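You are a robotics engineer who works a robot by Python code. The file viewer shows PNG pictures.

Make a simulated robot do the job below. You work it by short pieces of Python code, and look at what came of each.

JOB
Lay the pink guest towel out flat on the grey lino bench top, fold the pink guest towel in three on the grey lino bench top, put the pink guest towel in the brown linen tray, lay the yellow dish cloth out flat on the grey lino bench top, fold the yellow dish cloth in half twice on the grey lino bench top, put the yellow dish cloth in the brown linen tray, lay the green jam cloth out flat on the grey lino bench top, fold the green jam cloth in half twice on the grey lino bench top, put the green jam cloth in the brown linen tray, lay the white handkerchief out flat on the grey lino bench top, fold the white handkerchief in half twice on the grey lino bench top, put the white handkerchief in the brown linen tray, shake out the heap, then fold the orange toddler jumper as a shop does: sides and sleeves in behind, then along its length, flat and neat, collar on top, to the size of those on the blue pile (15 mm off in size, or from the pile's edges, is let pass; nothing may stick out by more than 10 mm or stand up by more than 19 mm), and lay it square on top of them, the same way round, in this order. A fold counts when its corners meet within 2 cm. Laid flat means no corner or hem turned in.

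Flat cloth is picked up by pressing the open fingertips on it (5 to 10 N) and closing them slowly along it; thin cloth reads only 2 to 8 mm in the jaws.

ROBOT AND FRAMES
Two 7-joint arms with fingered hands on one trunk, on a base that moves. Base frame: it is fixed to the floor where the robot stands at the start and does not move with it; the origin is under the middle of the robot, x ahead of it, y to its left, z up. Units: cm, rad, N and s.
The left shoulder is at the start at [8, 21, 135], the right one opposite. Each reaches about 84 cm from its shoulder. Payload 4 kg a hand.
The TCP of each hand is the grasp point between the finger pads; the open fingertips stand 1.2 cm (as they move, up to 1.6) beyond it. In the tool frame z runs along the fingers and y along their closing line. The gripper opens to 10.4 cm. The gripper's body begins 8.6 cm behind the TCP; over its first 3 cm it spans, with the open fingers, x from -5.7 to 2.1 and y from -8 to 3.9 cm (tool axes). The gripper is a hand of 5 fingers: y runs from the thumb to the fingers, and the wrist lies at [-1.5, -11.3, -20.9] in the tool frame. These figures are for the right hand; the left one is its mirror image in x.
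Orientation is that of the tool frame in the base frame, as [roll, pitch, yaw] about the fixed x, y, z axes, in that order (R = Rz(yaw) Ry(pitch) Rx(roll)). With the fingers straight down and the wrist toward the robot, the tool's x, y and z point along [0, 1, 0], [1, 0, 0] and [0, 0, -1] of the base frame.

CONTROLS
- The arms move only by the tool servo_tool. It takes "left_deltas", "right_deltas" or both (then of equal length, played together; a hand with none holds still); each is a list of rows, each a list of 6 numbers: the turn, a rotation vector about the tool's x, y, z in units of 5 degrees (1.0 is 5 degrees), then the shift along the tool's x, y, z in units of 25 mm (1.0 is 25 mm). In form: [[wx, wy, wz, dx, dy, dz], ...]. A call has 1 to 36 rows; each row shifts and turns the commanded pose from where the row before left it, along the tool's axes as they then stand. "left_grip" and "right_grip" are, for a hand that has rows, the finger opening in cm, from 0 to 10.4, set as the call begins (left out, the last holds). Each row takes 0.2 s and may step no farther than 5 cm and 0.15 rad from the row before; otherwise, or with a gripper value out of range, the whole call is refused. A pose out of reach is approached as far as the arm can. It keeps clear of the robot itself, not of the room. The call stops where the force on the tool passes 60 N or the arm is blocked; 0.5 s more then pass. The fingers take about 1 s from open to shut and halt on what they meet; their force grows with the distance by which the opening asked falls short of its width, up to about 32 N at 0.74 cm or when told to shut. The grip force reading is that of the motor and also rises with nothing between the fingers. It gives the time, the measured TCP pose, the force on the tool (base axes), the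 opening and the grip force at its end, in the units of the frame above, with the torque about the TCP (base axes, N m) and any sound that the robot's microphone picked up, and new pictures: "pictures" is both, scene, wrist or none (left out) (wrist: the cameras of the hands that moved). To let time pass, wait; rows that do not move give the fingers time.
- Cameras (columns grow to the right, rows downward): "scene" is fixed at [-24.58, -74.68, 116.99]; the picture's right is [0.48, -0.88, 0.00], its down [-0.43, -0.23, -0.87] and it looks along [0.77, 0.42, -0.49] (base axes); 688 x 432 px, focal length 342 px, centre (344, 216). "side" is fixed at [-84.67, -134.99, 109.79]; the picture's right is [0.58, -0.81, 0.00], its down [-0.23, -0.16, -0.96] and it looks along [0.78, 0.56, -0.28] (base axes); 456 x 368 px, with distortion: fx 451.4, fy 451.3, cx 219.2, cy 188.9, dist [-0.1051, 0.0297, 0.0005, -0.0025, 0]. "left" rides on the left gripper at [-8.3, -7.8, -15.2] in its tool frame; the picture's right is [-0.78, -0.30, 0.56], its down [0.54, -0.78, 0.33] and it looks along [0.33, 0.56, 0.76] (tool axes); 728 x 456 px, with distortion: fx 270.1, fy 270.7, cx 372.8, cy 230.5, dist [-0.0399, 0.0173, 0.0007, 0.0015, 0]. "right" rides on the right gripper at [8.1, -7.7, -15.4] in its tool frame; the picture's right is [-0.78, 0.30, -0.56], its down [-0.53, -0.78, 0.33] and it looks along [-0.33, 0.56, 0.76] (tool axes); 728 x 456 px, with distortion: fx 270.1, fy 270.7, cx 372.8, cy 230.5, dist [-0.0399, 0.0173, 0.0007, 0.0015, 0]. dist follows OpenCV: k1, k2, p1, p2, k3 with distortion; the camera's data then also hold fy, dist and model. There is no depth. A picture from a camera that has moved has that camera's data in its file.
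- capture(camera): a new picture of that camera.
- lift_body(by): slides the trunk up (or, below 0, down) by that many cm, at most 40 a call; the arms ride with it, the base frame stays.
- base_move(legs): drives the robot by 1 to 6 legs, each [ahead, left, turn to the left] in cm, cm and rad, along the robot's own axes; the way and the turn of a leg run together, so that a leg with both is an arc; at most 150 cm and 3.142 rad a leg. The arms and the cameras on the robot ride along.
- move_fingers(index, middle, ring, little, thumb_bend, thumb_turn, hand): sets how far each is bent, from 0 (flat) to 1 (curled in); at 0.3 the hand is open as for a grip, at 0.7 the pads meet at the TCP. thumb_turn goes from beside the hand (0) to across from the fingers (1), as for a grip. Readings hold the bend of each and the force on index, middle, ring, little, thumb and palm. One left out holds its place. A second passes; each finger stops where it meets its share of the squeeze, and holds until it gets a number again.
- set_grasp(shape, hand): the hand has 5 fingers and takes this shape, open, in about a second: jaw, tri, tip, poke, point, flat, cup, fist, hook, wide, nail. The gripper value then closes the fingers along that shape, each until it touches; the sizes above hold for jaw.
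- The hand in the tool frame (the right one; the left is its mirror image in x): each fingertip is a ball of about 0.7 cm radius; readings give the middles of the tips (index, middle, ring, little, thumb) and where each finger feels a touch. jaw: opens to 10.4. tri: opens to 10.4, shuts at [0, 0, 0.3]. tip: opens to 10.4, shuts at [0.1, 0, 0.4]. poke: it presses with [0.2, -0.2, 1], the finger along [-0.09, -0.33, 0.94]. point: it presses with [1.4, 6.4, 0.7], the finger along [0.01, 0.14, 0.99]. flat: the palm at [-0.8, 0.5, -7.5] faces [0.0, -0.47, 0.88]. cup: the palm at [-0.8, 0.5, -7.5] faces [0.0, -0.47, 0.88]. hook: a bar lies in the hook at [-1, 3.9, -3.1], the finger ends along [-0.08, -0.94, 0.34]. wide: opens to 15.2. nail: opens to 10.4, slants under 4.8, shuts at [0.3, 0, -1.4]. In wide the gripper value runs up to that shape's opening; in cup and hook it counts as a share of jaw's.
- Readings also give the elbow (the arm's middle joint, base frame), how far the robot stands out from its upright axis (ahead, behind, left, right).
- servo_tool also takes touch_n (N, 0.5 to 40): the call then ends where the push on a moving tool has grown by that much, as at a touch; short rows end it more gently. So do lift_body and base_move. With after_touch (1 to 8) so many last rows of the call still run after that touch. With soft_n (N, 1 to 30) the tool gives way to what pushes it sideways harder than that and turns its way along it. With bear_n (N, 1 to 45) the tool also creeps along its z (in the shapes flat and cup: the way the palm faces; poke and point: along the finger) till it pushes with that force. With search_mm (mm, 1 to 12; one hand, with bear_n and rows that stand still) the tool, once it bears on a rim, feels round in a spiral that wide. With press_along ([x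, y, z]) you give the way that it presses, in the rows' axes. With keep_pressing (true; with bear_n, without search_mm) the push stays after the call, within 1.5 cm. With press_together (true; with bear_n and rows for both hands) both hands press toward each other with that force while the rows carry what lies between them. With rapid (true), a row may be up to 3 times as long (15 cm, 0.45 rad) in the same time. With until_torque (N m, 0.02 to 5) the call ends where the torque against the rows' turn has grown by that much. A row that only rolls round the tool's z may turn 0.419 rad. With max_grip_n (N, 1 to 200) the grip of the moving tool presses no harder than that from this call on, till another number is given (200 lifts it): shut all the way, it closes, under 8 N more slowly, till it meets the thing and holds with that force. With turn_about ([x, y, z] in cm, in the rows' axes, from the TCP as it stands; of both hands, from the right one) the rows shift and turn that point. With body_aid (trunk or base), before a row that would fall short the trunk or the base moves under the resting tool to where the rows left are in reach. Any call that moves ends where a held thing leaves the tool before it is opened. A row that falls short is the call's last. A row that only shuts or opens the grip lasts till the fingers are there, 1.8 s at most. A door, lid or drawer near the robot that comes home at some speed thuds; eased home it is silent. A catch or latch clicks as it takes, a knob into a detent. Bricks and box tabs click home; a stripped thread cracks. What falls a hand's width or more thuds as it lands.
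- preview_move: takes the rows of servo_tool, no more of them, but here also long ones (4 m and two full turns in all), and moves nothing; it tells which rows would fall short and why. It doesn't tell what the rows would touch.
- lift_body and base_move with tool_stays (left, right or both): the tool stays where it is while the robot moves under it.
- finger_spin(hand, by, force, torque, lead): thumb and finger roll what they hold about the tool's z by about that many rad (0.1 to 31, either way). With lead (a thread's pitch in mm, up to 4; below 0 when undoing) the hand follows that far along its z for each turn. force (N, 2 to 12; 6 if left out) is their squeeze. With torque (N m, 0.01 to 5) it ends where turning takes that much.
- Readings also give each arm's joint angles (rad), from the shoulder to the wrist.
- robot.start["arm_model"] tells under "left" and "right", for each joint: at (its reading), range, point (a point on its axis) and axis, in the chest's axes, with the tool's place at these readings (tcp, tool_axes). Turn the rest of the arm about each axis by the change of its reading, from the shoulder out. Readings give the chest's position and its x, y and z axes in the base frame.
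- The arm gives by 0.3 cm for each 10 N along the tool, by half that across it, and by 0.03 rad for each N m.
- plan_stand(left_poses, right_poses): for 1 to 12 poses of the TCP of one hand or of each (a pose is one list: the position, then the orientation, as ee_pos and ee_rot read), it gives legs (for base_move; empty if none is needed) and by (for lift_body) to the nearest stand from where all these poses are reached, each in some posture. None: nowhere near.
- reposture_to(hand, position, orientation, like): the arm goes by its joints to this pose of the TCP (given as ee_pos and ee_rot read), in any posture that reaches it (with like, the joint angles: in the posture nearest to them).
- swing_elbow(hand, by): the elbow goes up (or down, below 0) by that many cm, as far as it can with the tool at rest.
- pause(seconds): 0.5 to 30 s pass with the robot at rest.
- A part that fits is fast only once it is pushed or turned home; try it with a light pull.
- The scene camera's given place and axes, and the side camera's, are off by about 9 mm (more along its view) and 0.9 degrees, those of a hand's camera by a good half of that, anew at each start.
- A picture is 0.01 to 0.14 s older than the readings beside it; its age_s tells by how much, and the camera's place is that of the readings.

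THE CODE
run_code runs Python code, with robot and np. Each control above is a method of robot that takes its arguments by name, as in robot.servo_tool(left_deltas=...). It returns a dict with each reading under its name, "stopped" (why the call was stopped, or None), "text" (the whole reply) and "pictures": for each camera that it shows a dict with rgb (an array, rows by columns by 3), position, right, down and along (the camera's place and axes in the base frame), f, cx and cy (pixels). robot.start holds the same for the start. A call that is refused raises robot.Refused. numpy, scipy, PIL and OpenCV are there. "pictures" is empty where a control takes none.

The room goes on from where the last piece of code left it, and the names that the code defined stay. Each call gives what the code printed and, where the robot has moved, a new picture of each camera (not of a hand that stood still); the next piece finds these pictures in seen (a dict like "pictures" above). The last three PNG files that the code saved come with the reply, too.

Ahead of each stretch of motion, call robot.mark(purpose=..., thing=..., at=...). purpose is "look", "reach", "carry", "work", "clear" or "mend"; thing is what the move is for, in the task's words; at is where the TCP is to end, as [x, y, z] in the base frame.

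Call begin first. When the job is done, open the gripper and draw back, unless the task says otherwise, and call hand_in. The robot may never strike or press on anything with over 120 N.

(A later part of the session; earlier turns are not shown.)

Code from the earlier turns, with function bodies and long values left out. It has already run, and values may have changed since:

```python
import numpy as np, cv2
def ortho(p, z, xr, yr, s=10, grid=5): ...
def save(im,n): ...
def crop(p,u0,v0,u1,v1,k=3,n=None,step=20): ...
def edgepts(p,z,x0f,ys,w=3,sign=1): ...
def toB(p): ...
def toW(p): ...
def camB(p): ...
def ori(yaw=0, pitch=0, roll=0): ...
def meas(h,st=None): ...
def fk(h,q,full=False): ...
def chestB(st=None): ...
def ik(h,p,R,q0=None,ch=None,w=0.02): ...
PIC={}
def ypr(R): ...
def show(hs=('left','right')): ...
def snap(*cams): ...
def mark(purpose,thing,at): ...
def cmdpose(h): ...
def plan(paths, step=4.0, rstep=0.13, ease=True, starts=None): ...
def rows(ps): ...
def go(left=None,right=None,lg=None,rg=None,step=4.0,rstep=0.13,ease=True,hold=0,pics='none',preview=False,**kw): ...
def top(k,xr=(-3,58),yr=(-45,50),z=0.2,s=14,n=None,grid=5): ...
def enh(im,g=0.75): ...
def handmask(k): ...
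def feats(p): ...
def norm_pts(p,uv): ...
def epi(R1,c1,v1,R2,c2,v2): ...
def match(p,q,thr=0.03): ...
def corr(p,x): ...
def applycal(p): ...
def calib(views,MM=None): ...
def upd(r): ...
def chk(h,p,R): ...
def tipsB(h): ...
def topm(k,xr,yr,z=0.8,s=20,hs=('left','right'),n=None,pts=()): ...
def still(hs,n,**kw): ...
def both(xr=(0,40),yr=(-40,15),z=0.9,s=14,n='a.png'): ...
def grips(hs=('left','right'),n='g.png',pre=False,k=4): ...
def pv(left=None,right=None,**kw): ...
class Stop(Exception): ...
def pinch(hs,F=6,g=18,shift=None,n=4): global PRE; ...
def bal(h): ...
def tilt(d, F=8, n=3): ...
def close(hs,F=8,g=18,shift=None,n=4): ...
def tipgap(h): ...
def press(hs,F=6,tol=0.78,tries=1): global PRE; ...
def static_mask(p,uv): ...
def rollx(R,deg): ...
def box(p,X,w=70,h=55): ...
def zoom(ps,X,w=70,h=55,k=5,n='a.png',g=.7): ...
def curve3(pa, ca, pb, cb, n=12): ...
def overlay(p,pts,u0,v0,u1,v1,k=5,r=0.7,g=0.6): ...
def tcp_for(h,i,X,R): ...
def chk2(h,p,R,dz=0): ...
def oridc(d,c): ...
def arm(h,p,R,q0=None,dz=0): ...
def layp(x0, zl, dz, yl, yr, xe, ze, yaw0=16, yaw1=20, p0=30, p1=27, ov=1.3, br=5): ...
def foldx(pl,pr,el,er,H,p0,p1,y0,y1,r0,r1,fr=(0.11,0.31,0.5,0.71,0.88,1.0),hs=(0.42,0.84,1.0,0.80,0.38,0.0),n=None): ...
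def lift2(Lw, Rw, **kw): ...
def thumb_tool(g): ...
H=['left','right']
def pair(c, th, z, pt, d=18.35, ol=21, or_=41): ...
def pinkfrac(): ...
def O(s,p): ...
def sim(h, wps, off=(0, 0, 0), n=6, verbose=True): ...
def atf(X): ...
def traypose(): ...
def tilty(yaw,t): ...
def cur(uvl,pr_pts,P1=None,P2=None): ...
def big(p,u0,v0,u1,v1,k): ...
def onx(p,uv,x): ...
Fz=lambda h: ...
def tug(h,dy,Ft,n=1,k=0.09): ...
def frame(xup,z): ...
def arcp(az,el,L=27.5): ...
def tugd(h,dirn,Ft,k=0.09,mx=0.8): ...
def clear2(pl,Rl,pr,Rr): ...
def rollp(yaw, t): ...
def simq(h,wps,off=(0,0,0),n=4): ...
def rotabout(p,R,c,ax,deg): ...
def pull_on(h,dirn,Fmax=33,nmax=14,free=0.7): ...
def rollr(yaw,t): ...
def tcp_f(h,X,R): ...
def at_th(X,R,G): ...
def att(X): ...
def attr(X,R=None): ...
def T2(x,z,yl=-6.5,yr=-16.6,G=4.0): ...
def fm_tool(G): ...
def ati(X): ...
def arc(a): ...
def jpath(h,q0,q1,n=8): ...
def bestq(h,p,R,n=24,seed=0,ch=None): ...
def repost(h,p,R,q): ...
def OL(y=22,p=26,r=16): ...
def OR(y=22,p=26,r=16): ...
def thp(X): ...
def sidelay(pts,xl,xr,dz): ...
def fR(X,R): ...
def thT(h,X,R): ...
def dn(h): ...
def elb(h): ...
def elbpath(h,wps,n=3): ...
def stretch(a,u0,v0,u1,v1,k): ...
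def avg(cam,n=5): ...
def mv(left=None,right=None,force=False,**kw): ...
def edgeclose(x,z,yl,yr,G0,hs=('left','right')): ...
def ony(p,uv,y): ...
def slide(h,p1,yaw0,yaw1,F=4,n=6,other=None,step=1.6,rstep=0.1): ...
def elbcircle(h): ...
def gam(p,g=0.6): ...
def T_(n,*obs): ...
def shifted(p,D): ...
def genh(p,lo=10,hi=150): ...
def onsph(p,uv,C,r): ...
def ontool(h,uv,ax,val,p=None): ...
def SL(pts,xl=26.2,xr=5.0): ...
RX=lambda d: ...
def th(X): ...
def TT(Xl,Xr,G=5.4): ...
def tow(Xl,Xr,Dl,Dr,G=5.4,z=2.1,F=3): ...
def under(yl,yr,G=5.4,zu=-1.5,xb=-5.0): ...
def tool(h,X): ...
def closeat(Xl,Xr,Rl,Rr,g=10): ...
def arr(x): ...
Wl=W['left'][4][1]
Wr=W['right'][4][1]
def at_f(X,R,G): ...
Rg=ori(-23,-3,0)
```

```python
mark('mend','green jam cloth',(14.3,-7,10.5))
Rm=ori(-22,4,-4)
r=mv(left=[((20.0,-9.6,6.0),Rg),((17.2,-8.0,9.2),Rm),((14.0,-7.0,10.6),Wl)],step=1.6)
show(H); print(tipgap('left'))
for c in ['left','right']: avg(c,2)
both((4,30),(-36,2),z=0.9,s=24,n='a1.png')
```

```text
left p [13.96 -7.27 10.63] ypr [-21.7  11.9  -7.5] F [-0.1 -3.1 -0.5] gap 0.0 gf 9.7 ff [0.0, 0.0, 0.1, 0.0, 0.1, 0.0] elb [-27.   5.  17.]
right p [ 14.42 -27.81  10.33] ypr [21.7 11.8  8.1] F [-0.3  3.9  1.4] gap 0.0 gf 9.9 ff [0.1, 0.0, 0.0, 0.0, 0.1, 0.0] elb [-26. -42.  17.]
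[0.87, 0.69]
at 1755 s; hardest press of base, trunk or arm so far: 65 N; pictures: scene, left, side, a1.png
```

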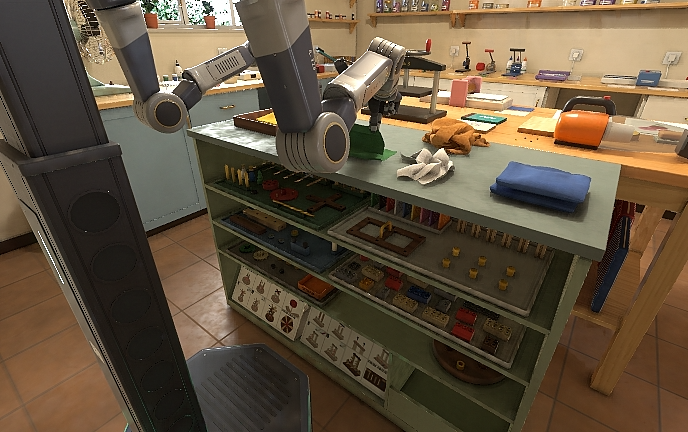

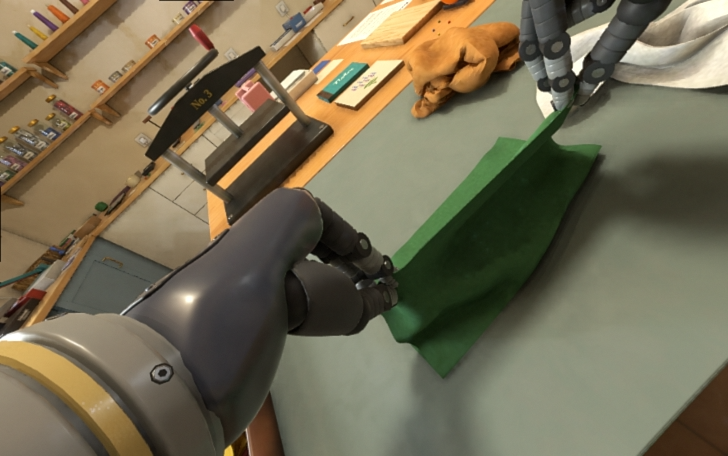

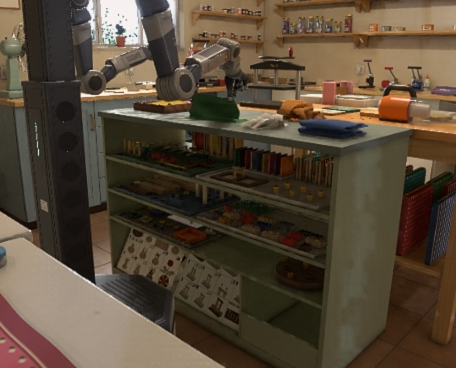

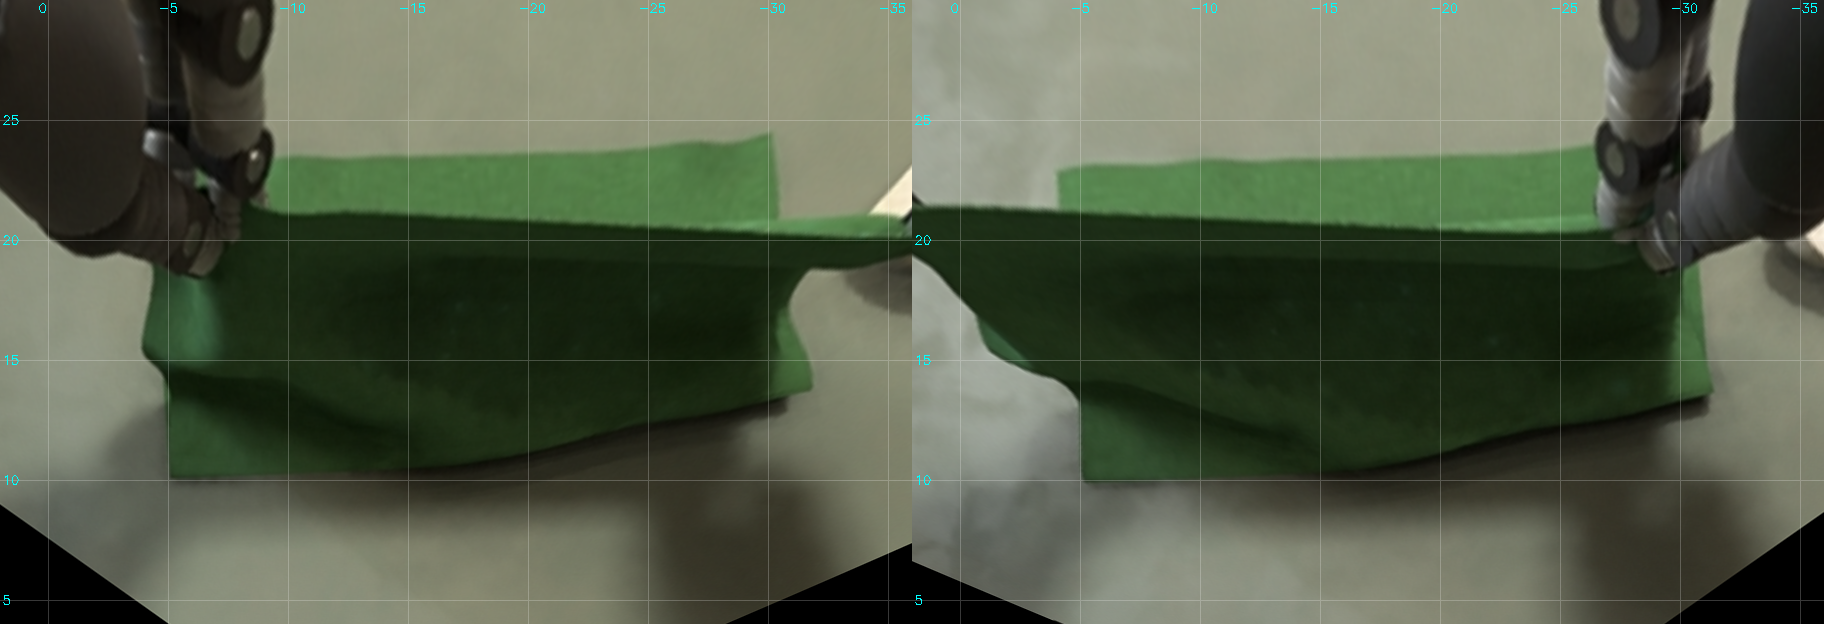

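```python
mark('mend','green jam cloth',(8.5,-17.7,12.5))
r=mv(left=[((12.3,-7.8,11.7),Wl),((8.3,-7.9,12.2),Wl)],right=[((12.6,-28.1,13.2),Wr),((8.3,-28.3,12.9),Wr)],step=1.6,force=True)
show(H); print(tipgap('left'),tipgap('right'))
for c in ['left','right']: avg(c,2)
both((0,30),(-36,2),z=0.9,s=24,n='a1.png')
```

```text
left p [ 8.21 -7.89 12.26] ypr [-21.9  11.6  -8. ] F [ 0.4 -2.3  0.1] gap 0.0 gf 10.4 ff [0.0, 0.0, 0.0, 0.0, 0.0, 0.1] elb [-31.   5.  16.]
right p [  8.29 -28.45  13.03] ypr [21.7 11.8  8. ] F [-0.5  3.1 -0.6] gap 0.0 gf 9.5 ff [0.1, 0.1, 0.1, 0.1, 0.0, 0.1] elb [-31. -40.  16.]
[0.87, 0.69] [0.86, 0.85]
at 1757 s; hardest press of base, trunk or arm so far: 65 N; pictures: scene, right, left, side, a1.png
```

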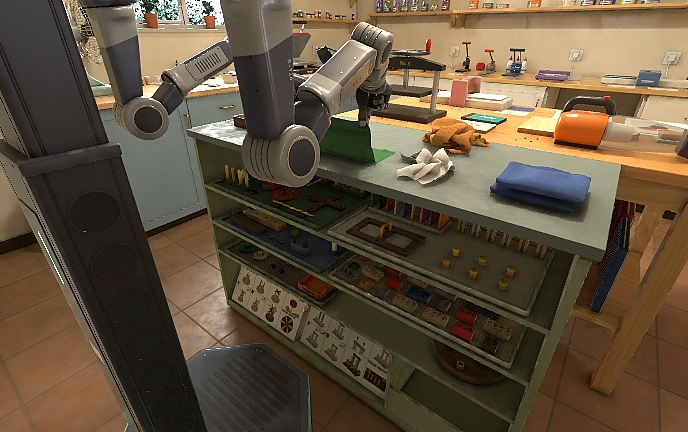

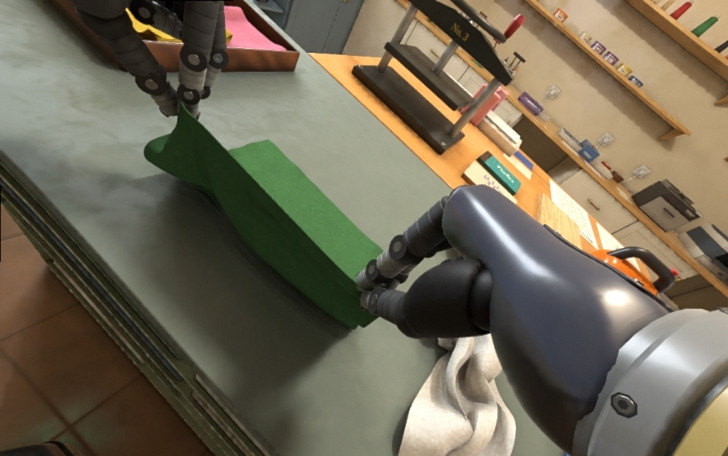

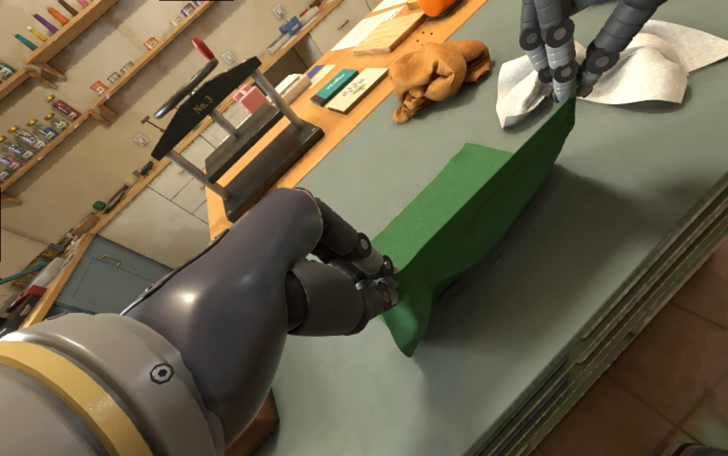

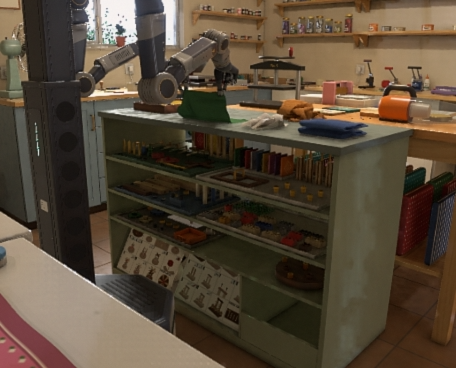

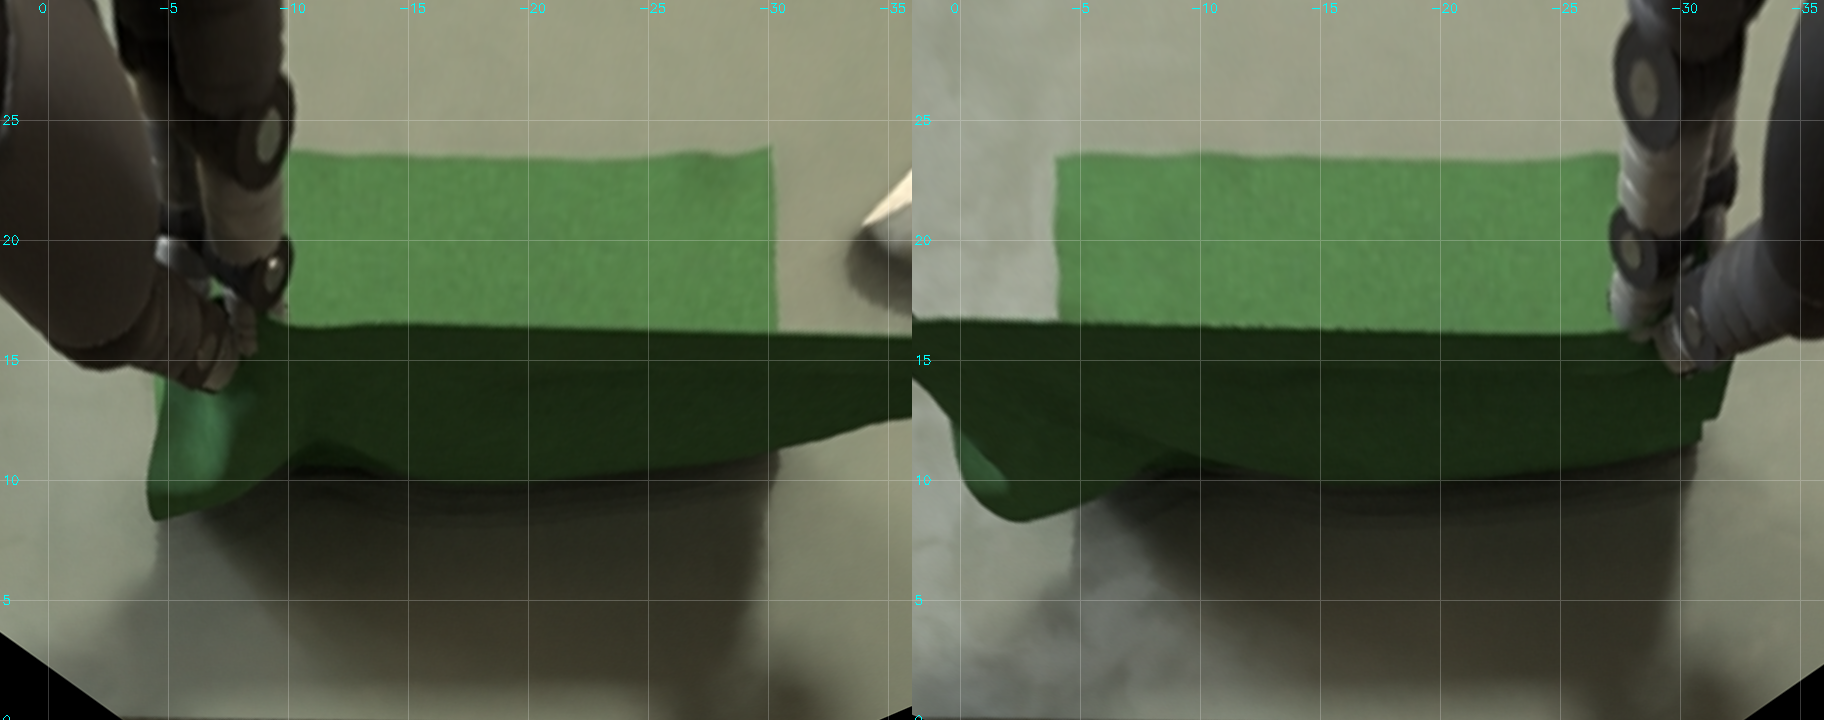

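```python
mark('work','green jam cloth',(21,-18,3.6))
r=mv(left=[((12.0,-7.9,10.8),Wl),((16.0,-7.85,8.9),Wl),((19.0,-7.8,6.6),Wl)],right=[((11.5,-28.0,10.7),Wr),((15.2,-27.9,8.7),Wr),((18.0,-27.9,6.6),Wr)],step=1.8,force=True)
show(H); print(tipgap('left'),tipgap('right'))
for c in ['left','right']: avg(c,2)
both((4,30),(-36,2),z=0.9,s=24,n='a1.png')
```

```text
left p [19.23 -7.92  6.73] ypr [-22.4  12.5  -8. ] F [-1.  -1.7 -0.7] gap 0.0 gf 9.7 ff [0.1, 0.0, 0.0, 0.0, 0.0, 0.0] elb [-23.   5.  18.]
right p [ 17.94 -27.9    6.64] ypr [22.2 12.1  7.7] F [-0.1  1.4  0.3] gap 0.0 gf 10.8 ff [0.0, 0.1, 0.0, 0.1, 0.0, 0.0] elb [-24. -43.  18.]
[0.99, 0.81] [0.86, 0.85]
at 1759 s; hardest press of base, trunk or arm so far: 65 N; pictures: scene, right, left, side, a1.png
```

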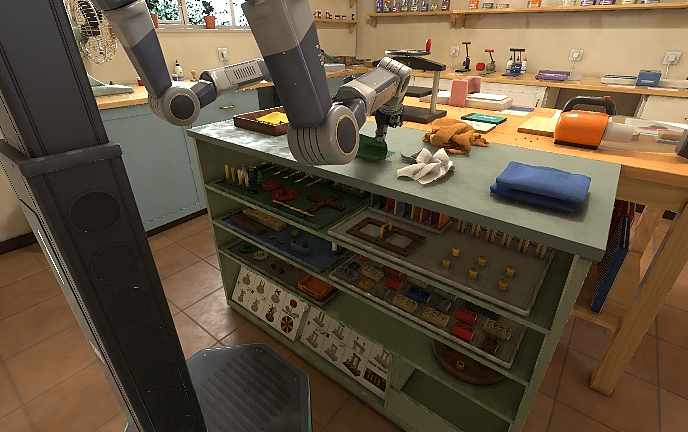

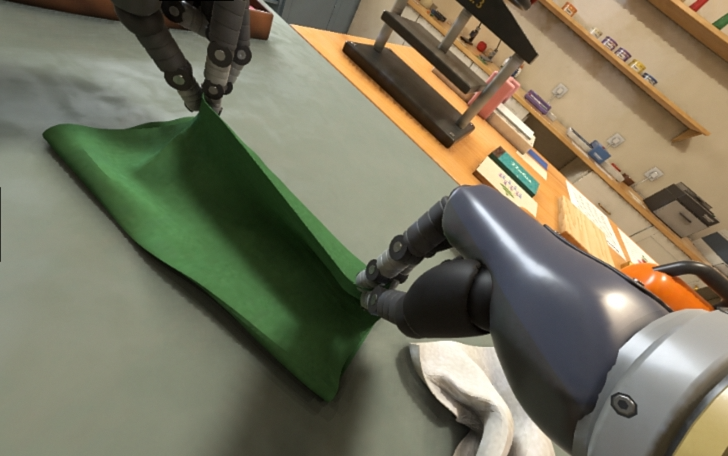

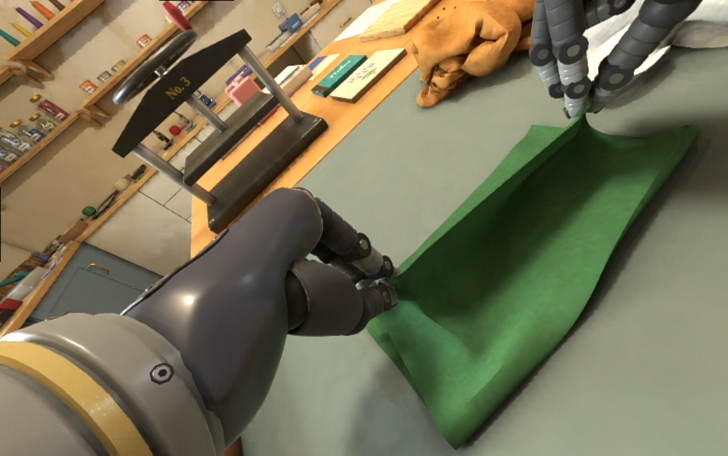

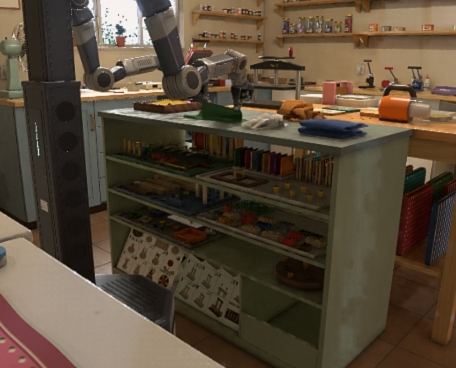

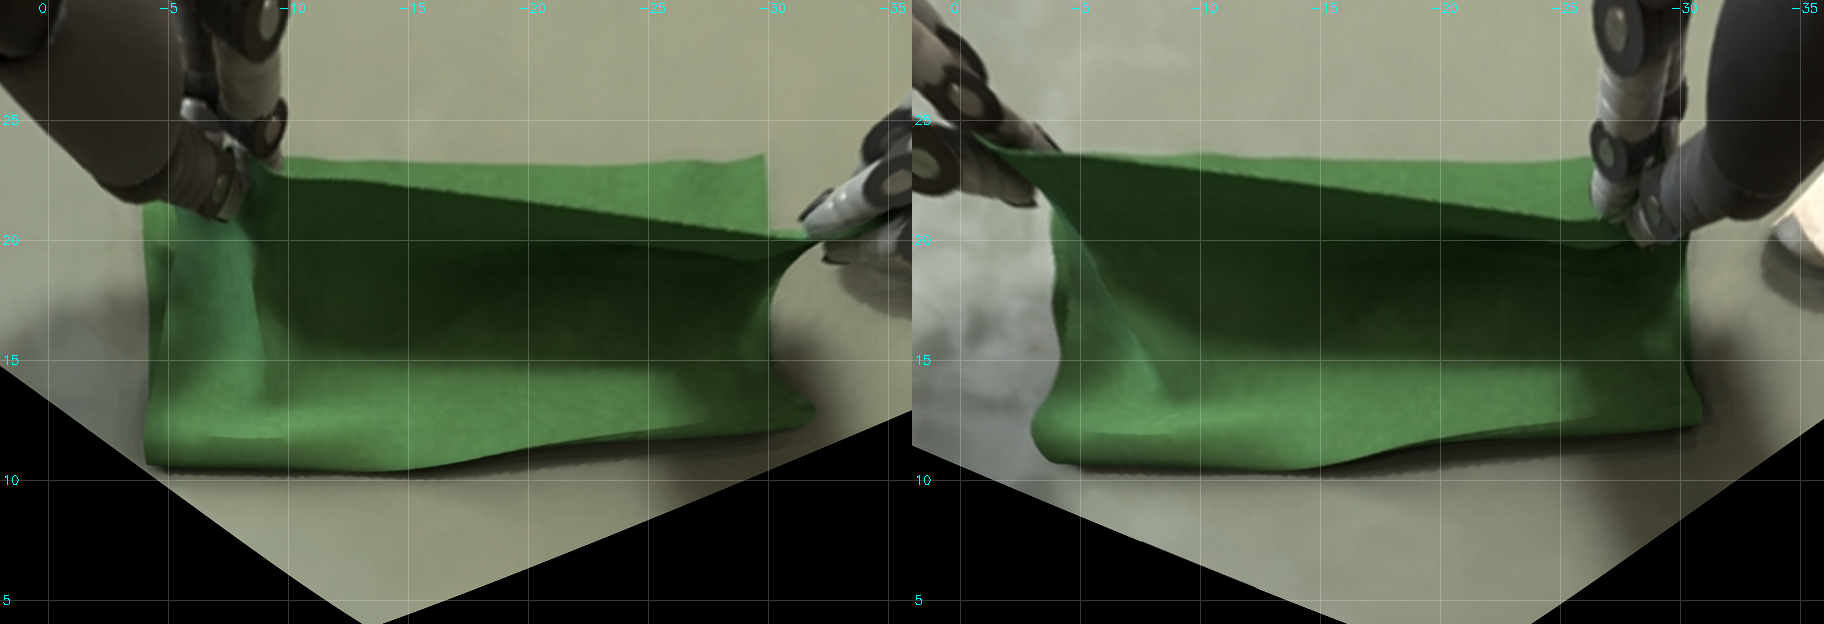

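```python
avg('scene',4)
save(np.hstack([arr(crop(PIC['left'],560,90,728,270,5)),arr(crop(PIC['right'],230,270,400,450,5))]),'a1.png')
save(crop(PIC['scene'],330,120,410,175,12),'b1.png')
T_('end',(PIC['left'],(697,128)),(PIC['right'],(331,402)))
```

```text
end [ 12.2 -30.8   1.7] [0.02, 0.02]
at 1759 s; hardest press of base, trunk or arm so far: 65 N; pictures: a1.png, b1.png
```

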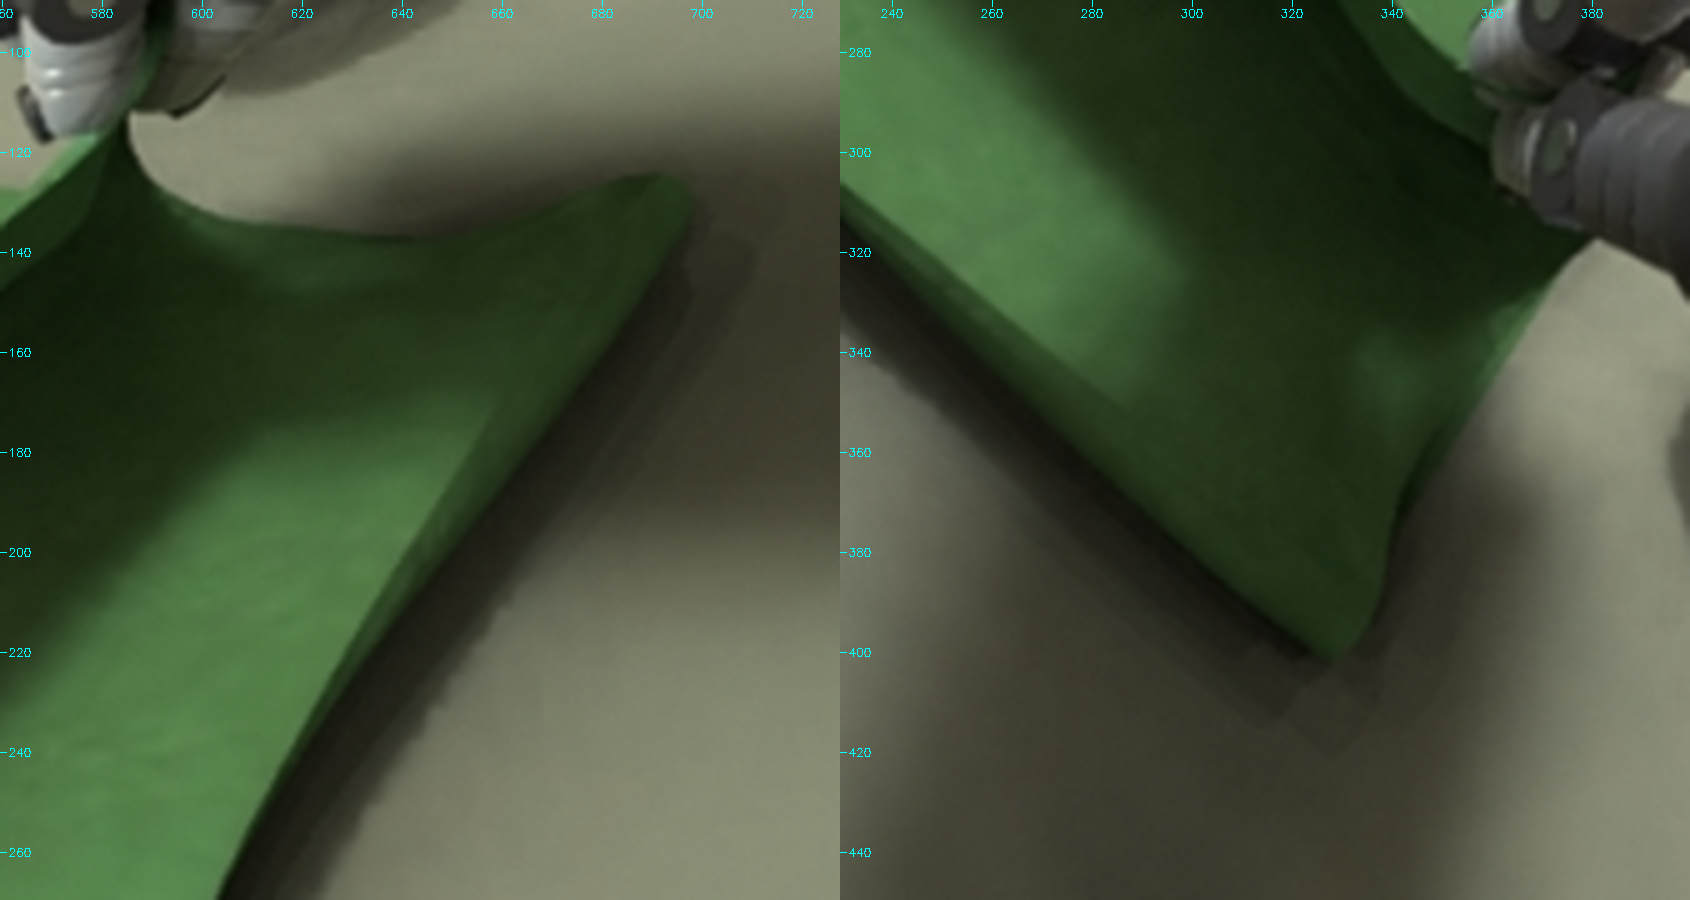

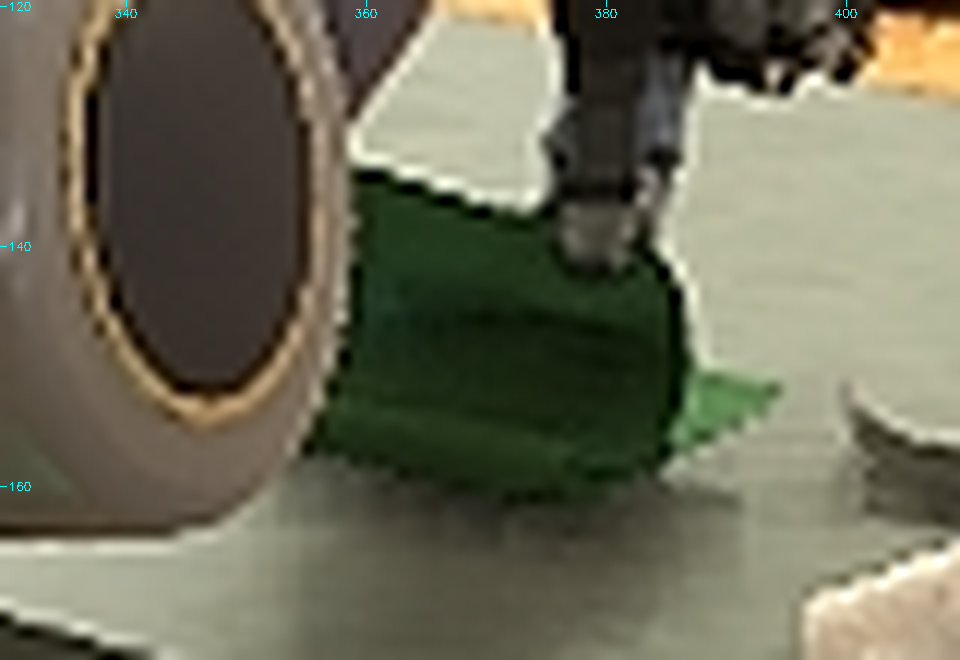

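```python
L=PIC['left']
pts=[(697,133),(697,128),(690,124),(670,129),(645,137),(620,135),(600,132),(589,125),(585,114)]
P=np.array([ony(L,p,-30.3) for p in pts]); print(P.round(1), np.linalg.norm(np.diff(P,axis=0),axis=1).sum())
print(tipsB('right').round(1))
S=PIC['scene']
print(np.array([ony(S,p,-30.3) for p in [(375,161),(382,160),(386,156),(387,149),(386,143),(383,140),(394.5,151.5)]]).round(1))
save(np.hstack([arr(crop(PIC['left'],530,50,650,170,7)),arr(crop(PIC['right'],330,230,450,350,7))]),'a1.png')
```

```text
[[ 12.  -30.3   1.7]
 [ 12.1 -30.3   2.1]
 [ 12.5 -30.3   2.4]
 [ 13.4 -30.3   1.8]
 [ 14.6 -30.3   0.8]
 [ 16.2 -30.3   0.7]
 [ 17.7 -30.3   0.7]
 [ 18.6 -30.3   1.3]
 [ 18.9 -30.3   2.4]] 8.772315897988335
[[ 17.6 -27.    6.5]
 [ 18.3 -28.4   6.1]
 [ 17.6 -31.6  12.5]
 [ 17.9 -32.9  12.9]
 [ 17.3 -28.2   6. ]]
[[ 11.3 -30.3   0.3]
 [ 15.1 -30.3  -0.4]
 [ 17.2 -30.3   0.2]
 [ 17.5 -30.3   2.1]
 [ 16.7 -30.3   4.1]
 [ 15.  -30.3   5.3]
 [ 22.  -30.3   0.2]]
at 1759 s; hardest press of base, trunk or arm so far: 65 N; pictures: a1.png
```

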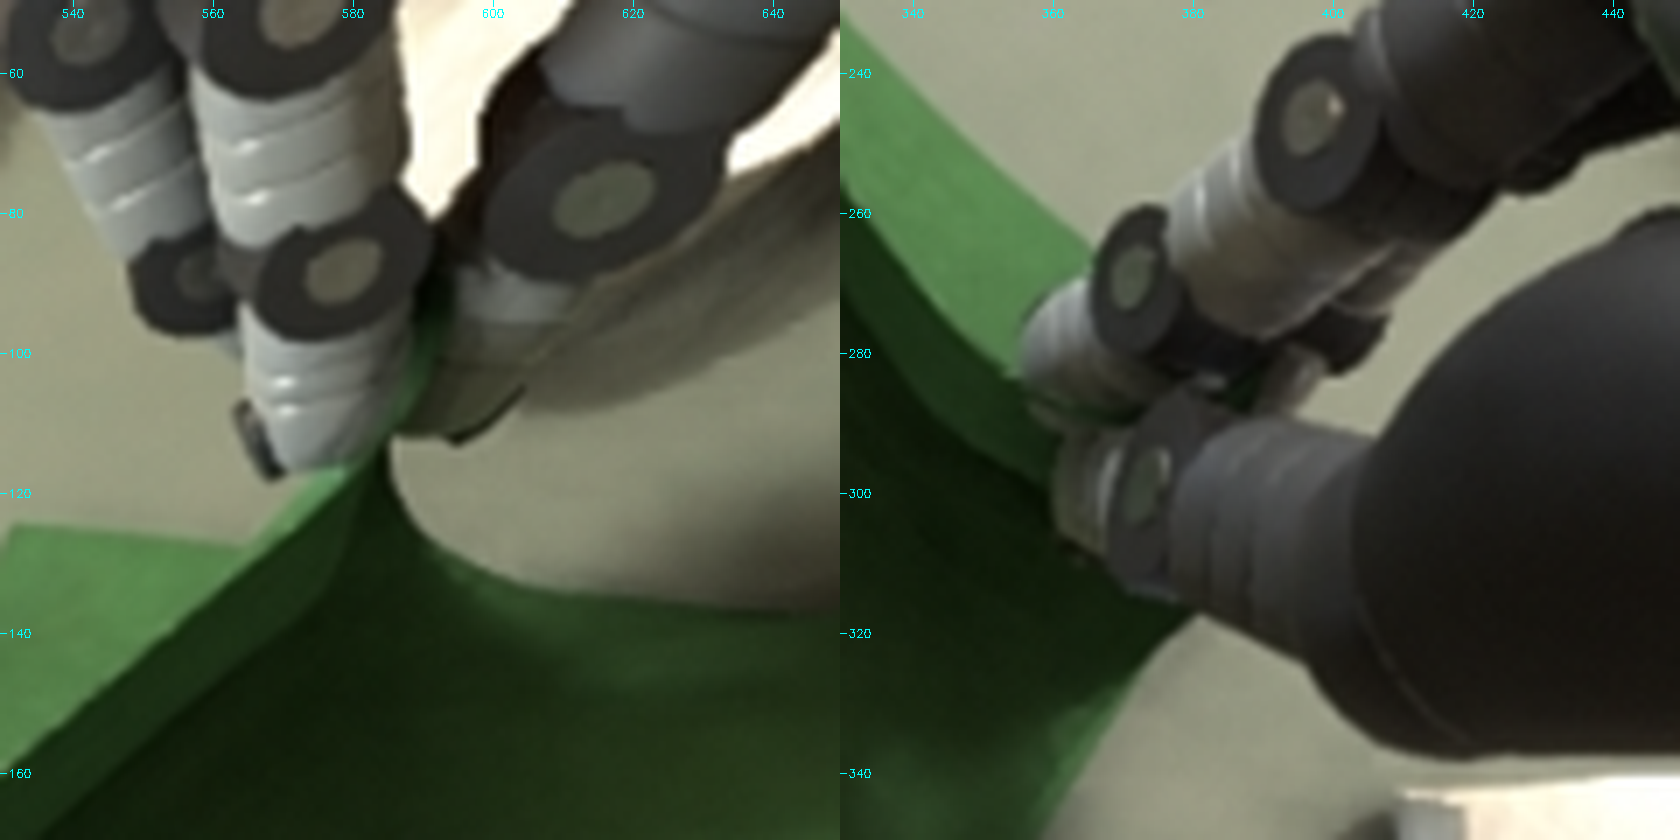

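```python
r=mv(left=[((20.2,-7.85,5.0),Wl),((20.7,-7.85,3.7),Wl)],right=[((19.6,-27.8,5.1),Wr),((21.0,-27.8,3.7),Wr)],step=1.0)
Xl=tipsB('left')[4]; Xr=tipsB('right')[4]
G=5.2
mark('clear','green jam cloth',(23,-17.6,7))
r=lift2([(at_th(Xl,Wl,G),Wl)],[(at_th(Xr,Wr,G),Wr)],lg=G,rg=G,step=0.8,ease=False,hold=1)
print(tipsB('left')[4].round(2),tipsB('right')[4].round(2))
for c in ['left','right']: avg(c,2)
both((6,30),(-36,2),z=0.9,s=24,n='a1.png')
```

```text
[19.86 -7.47  3.22] [ 20.46 -27.88   3.05]
at 1763 s; hardest press of base, trunk or arm so far: 65 N; pictures: scene, right, left, side, a1.png
```

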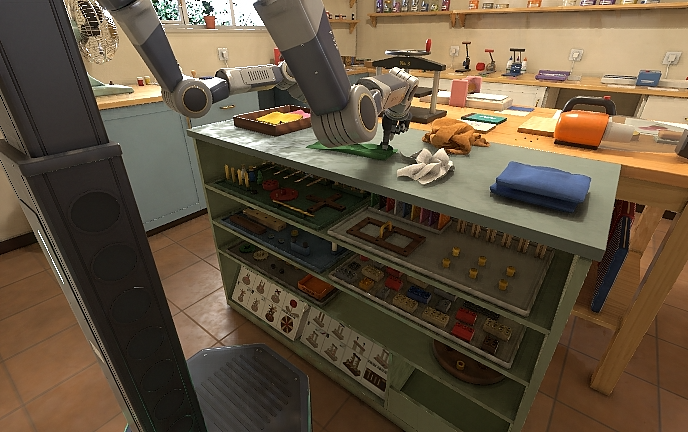

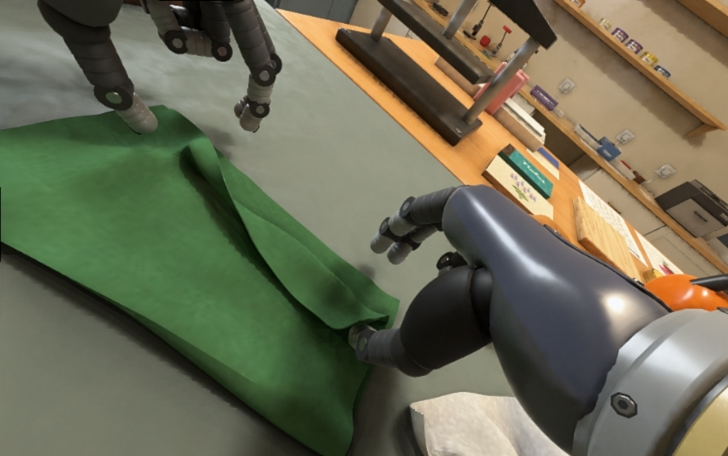

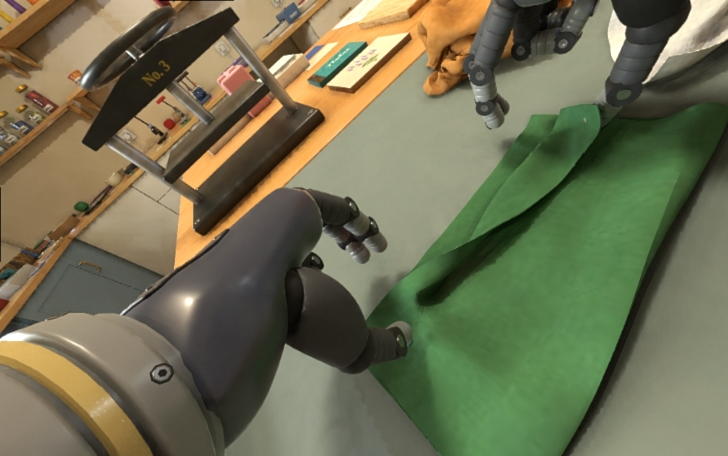

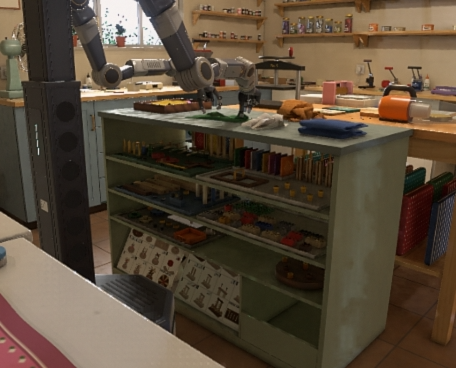

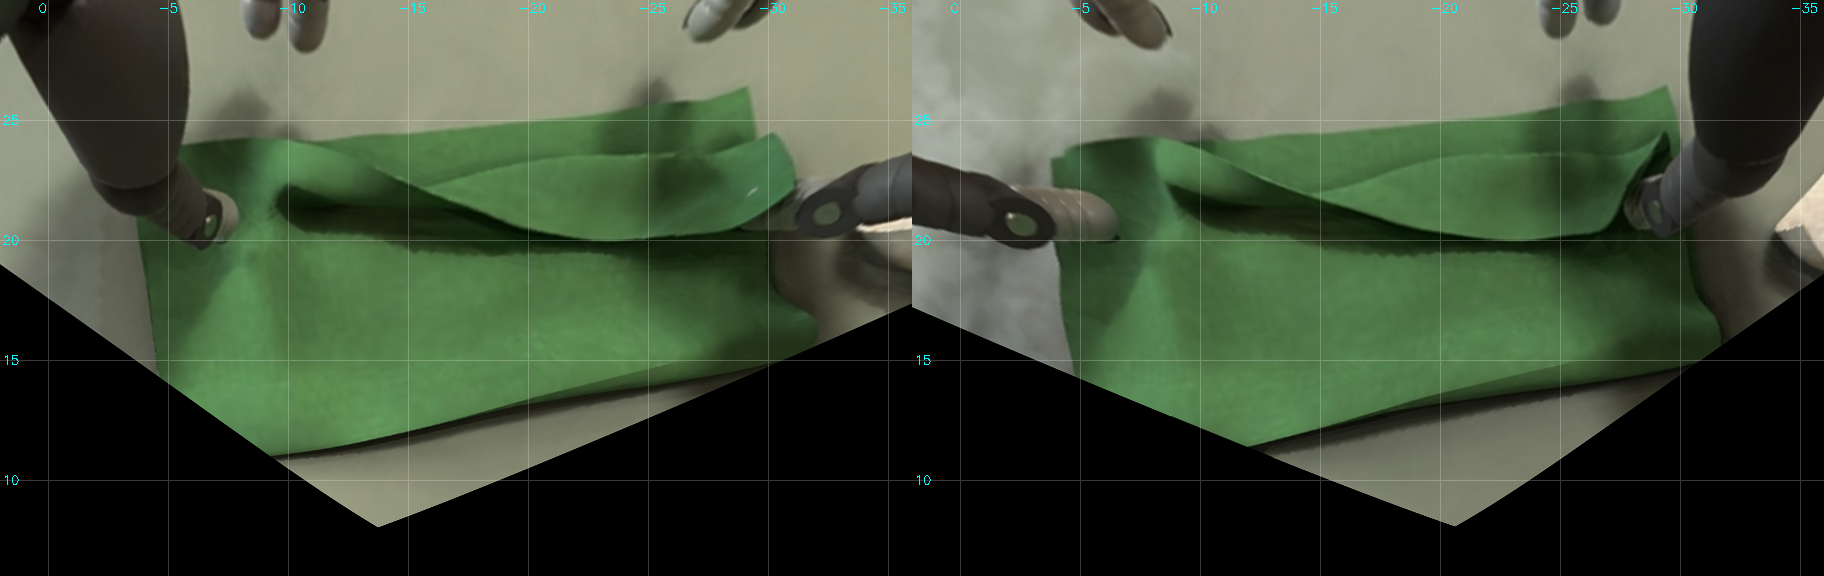

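```python
mark('work','green jam cloth',(31,-22,4))
Wl2=ori(-22,12,-18); Wr2=ori(22,12,18)
P=lambda X,R:(at_th(X,R,G),R)
r=mv(left=[P((18.3,-11,3.9),ori(-22,12,-13)),P((18.3,-16.3,3.0),Wl2)],right=[P((20.4,-27.9,3.05),ori(22,12,13)),P((20.4,-27.9,3.0),Wr2)],step=2.0)
r=mv(left=[P((26.3,-16.0,2.9),Wl2)],right=[P((28.6,-27.4,2.9),Wr2)],step=1.2)
r=mv(left=[P((26.3,-15.0,7),Wl2),P((20,-9,11),Wl)],right=[P((28.6,-27.6,7),Wr2),P((21,-28,11),Wr)],step=3)
for c in ['left','right']: avg(c,2)
both((6,34),(-36,2),z=0.9,s=24,n='a1.png')
```

```text
at 1768 s; hardest press of base, trunk or arm so far: 65 N; pictures: scene, right, left, side, a1.png
```

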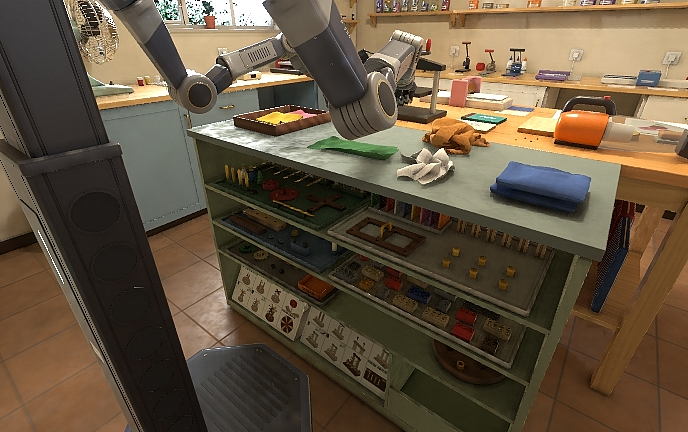

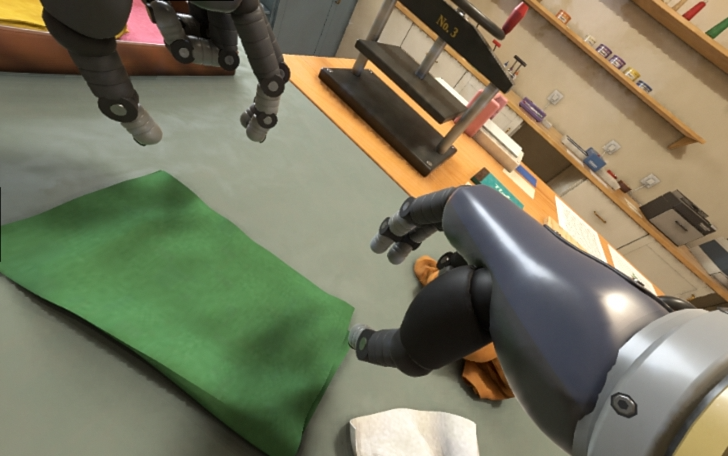

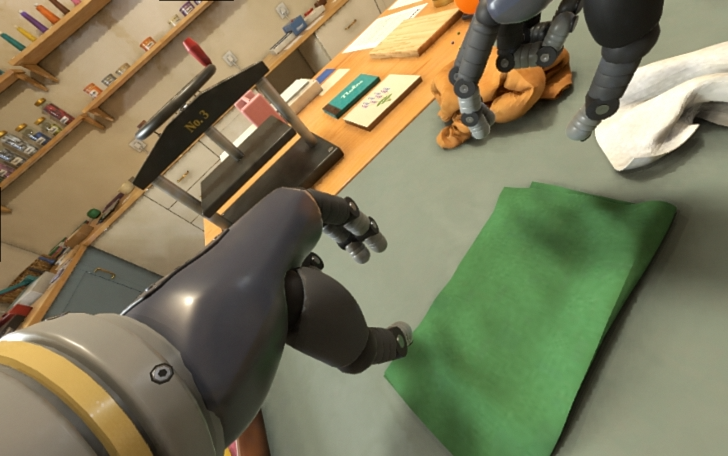

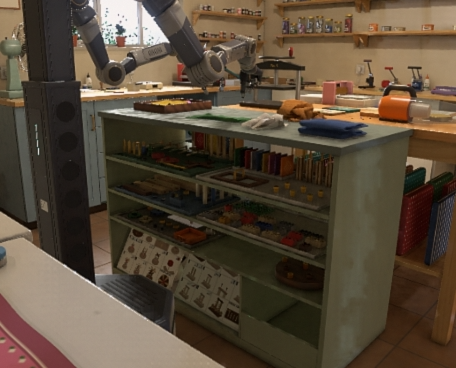

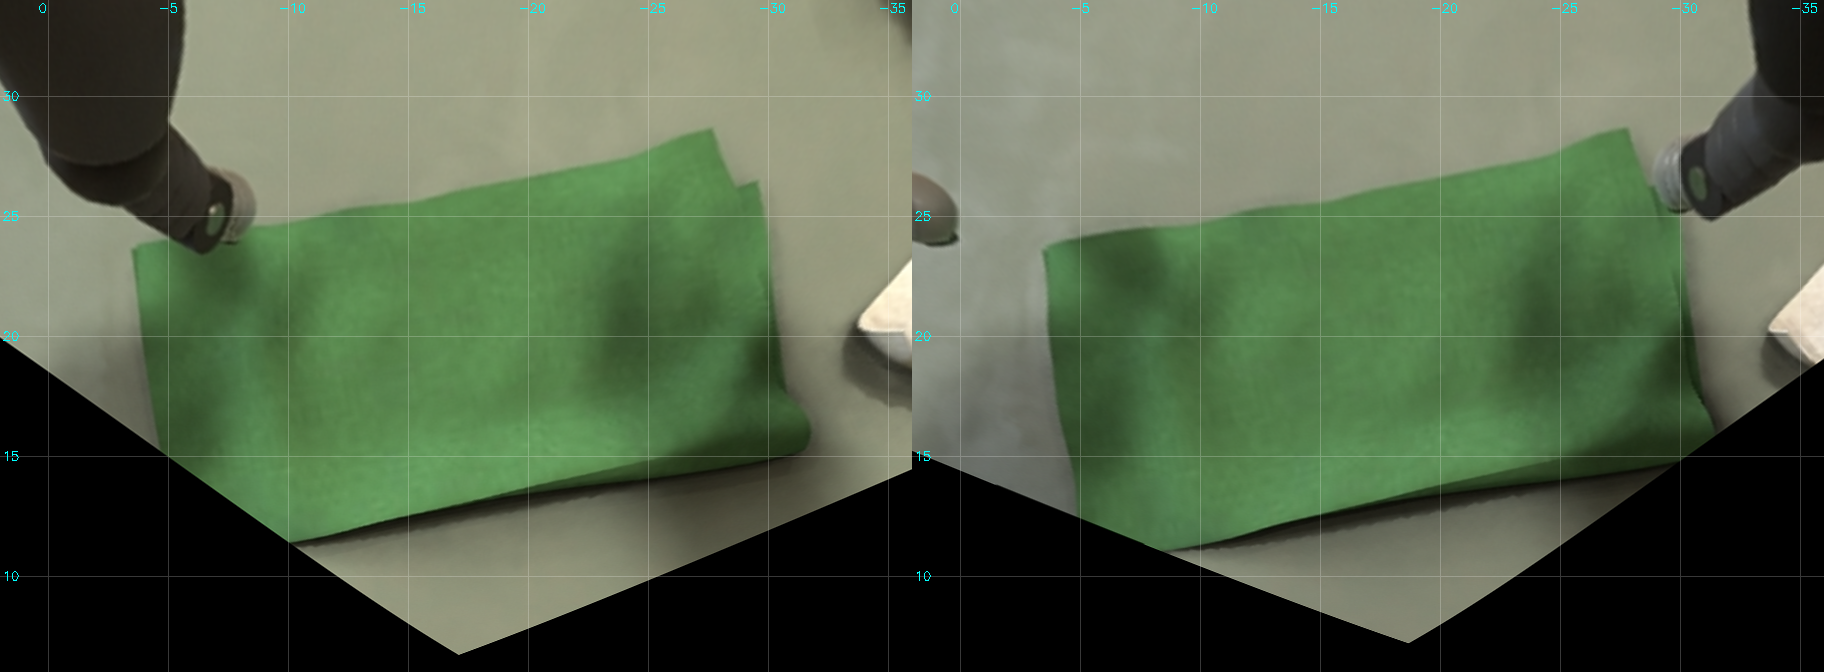

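```python
mark('work','green jam cloth',(17,-28,3.3))
Rs=ori(22,12,4)
r=mv(right=[P((20.0,-28.0,6),Rs),P((19.5,-28.1,2.8),Rs)],step=2.0)
r=mv(right=[P((15.2,-29.0,2.7),Rs)],step=0.7)
print(tipsB('right').round(1))
for c in ['left','right']: avg(c,2)
both((6,34),(-36,2),z=0.9,s=24,n='a1.png')
```

```text
[[ 21.  -25.7   4.3]
 [ 21.6 -27.4   4.1]
 [ 17.7 -31.2   8.9]
 [ 17.9 -32.5   9.5]
 [ 15.3 -29.    2.8]]
at 1772 s; hardest press of base, trunk or arm so far: 65 N; pictures: scene, right, side, a1.png
```

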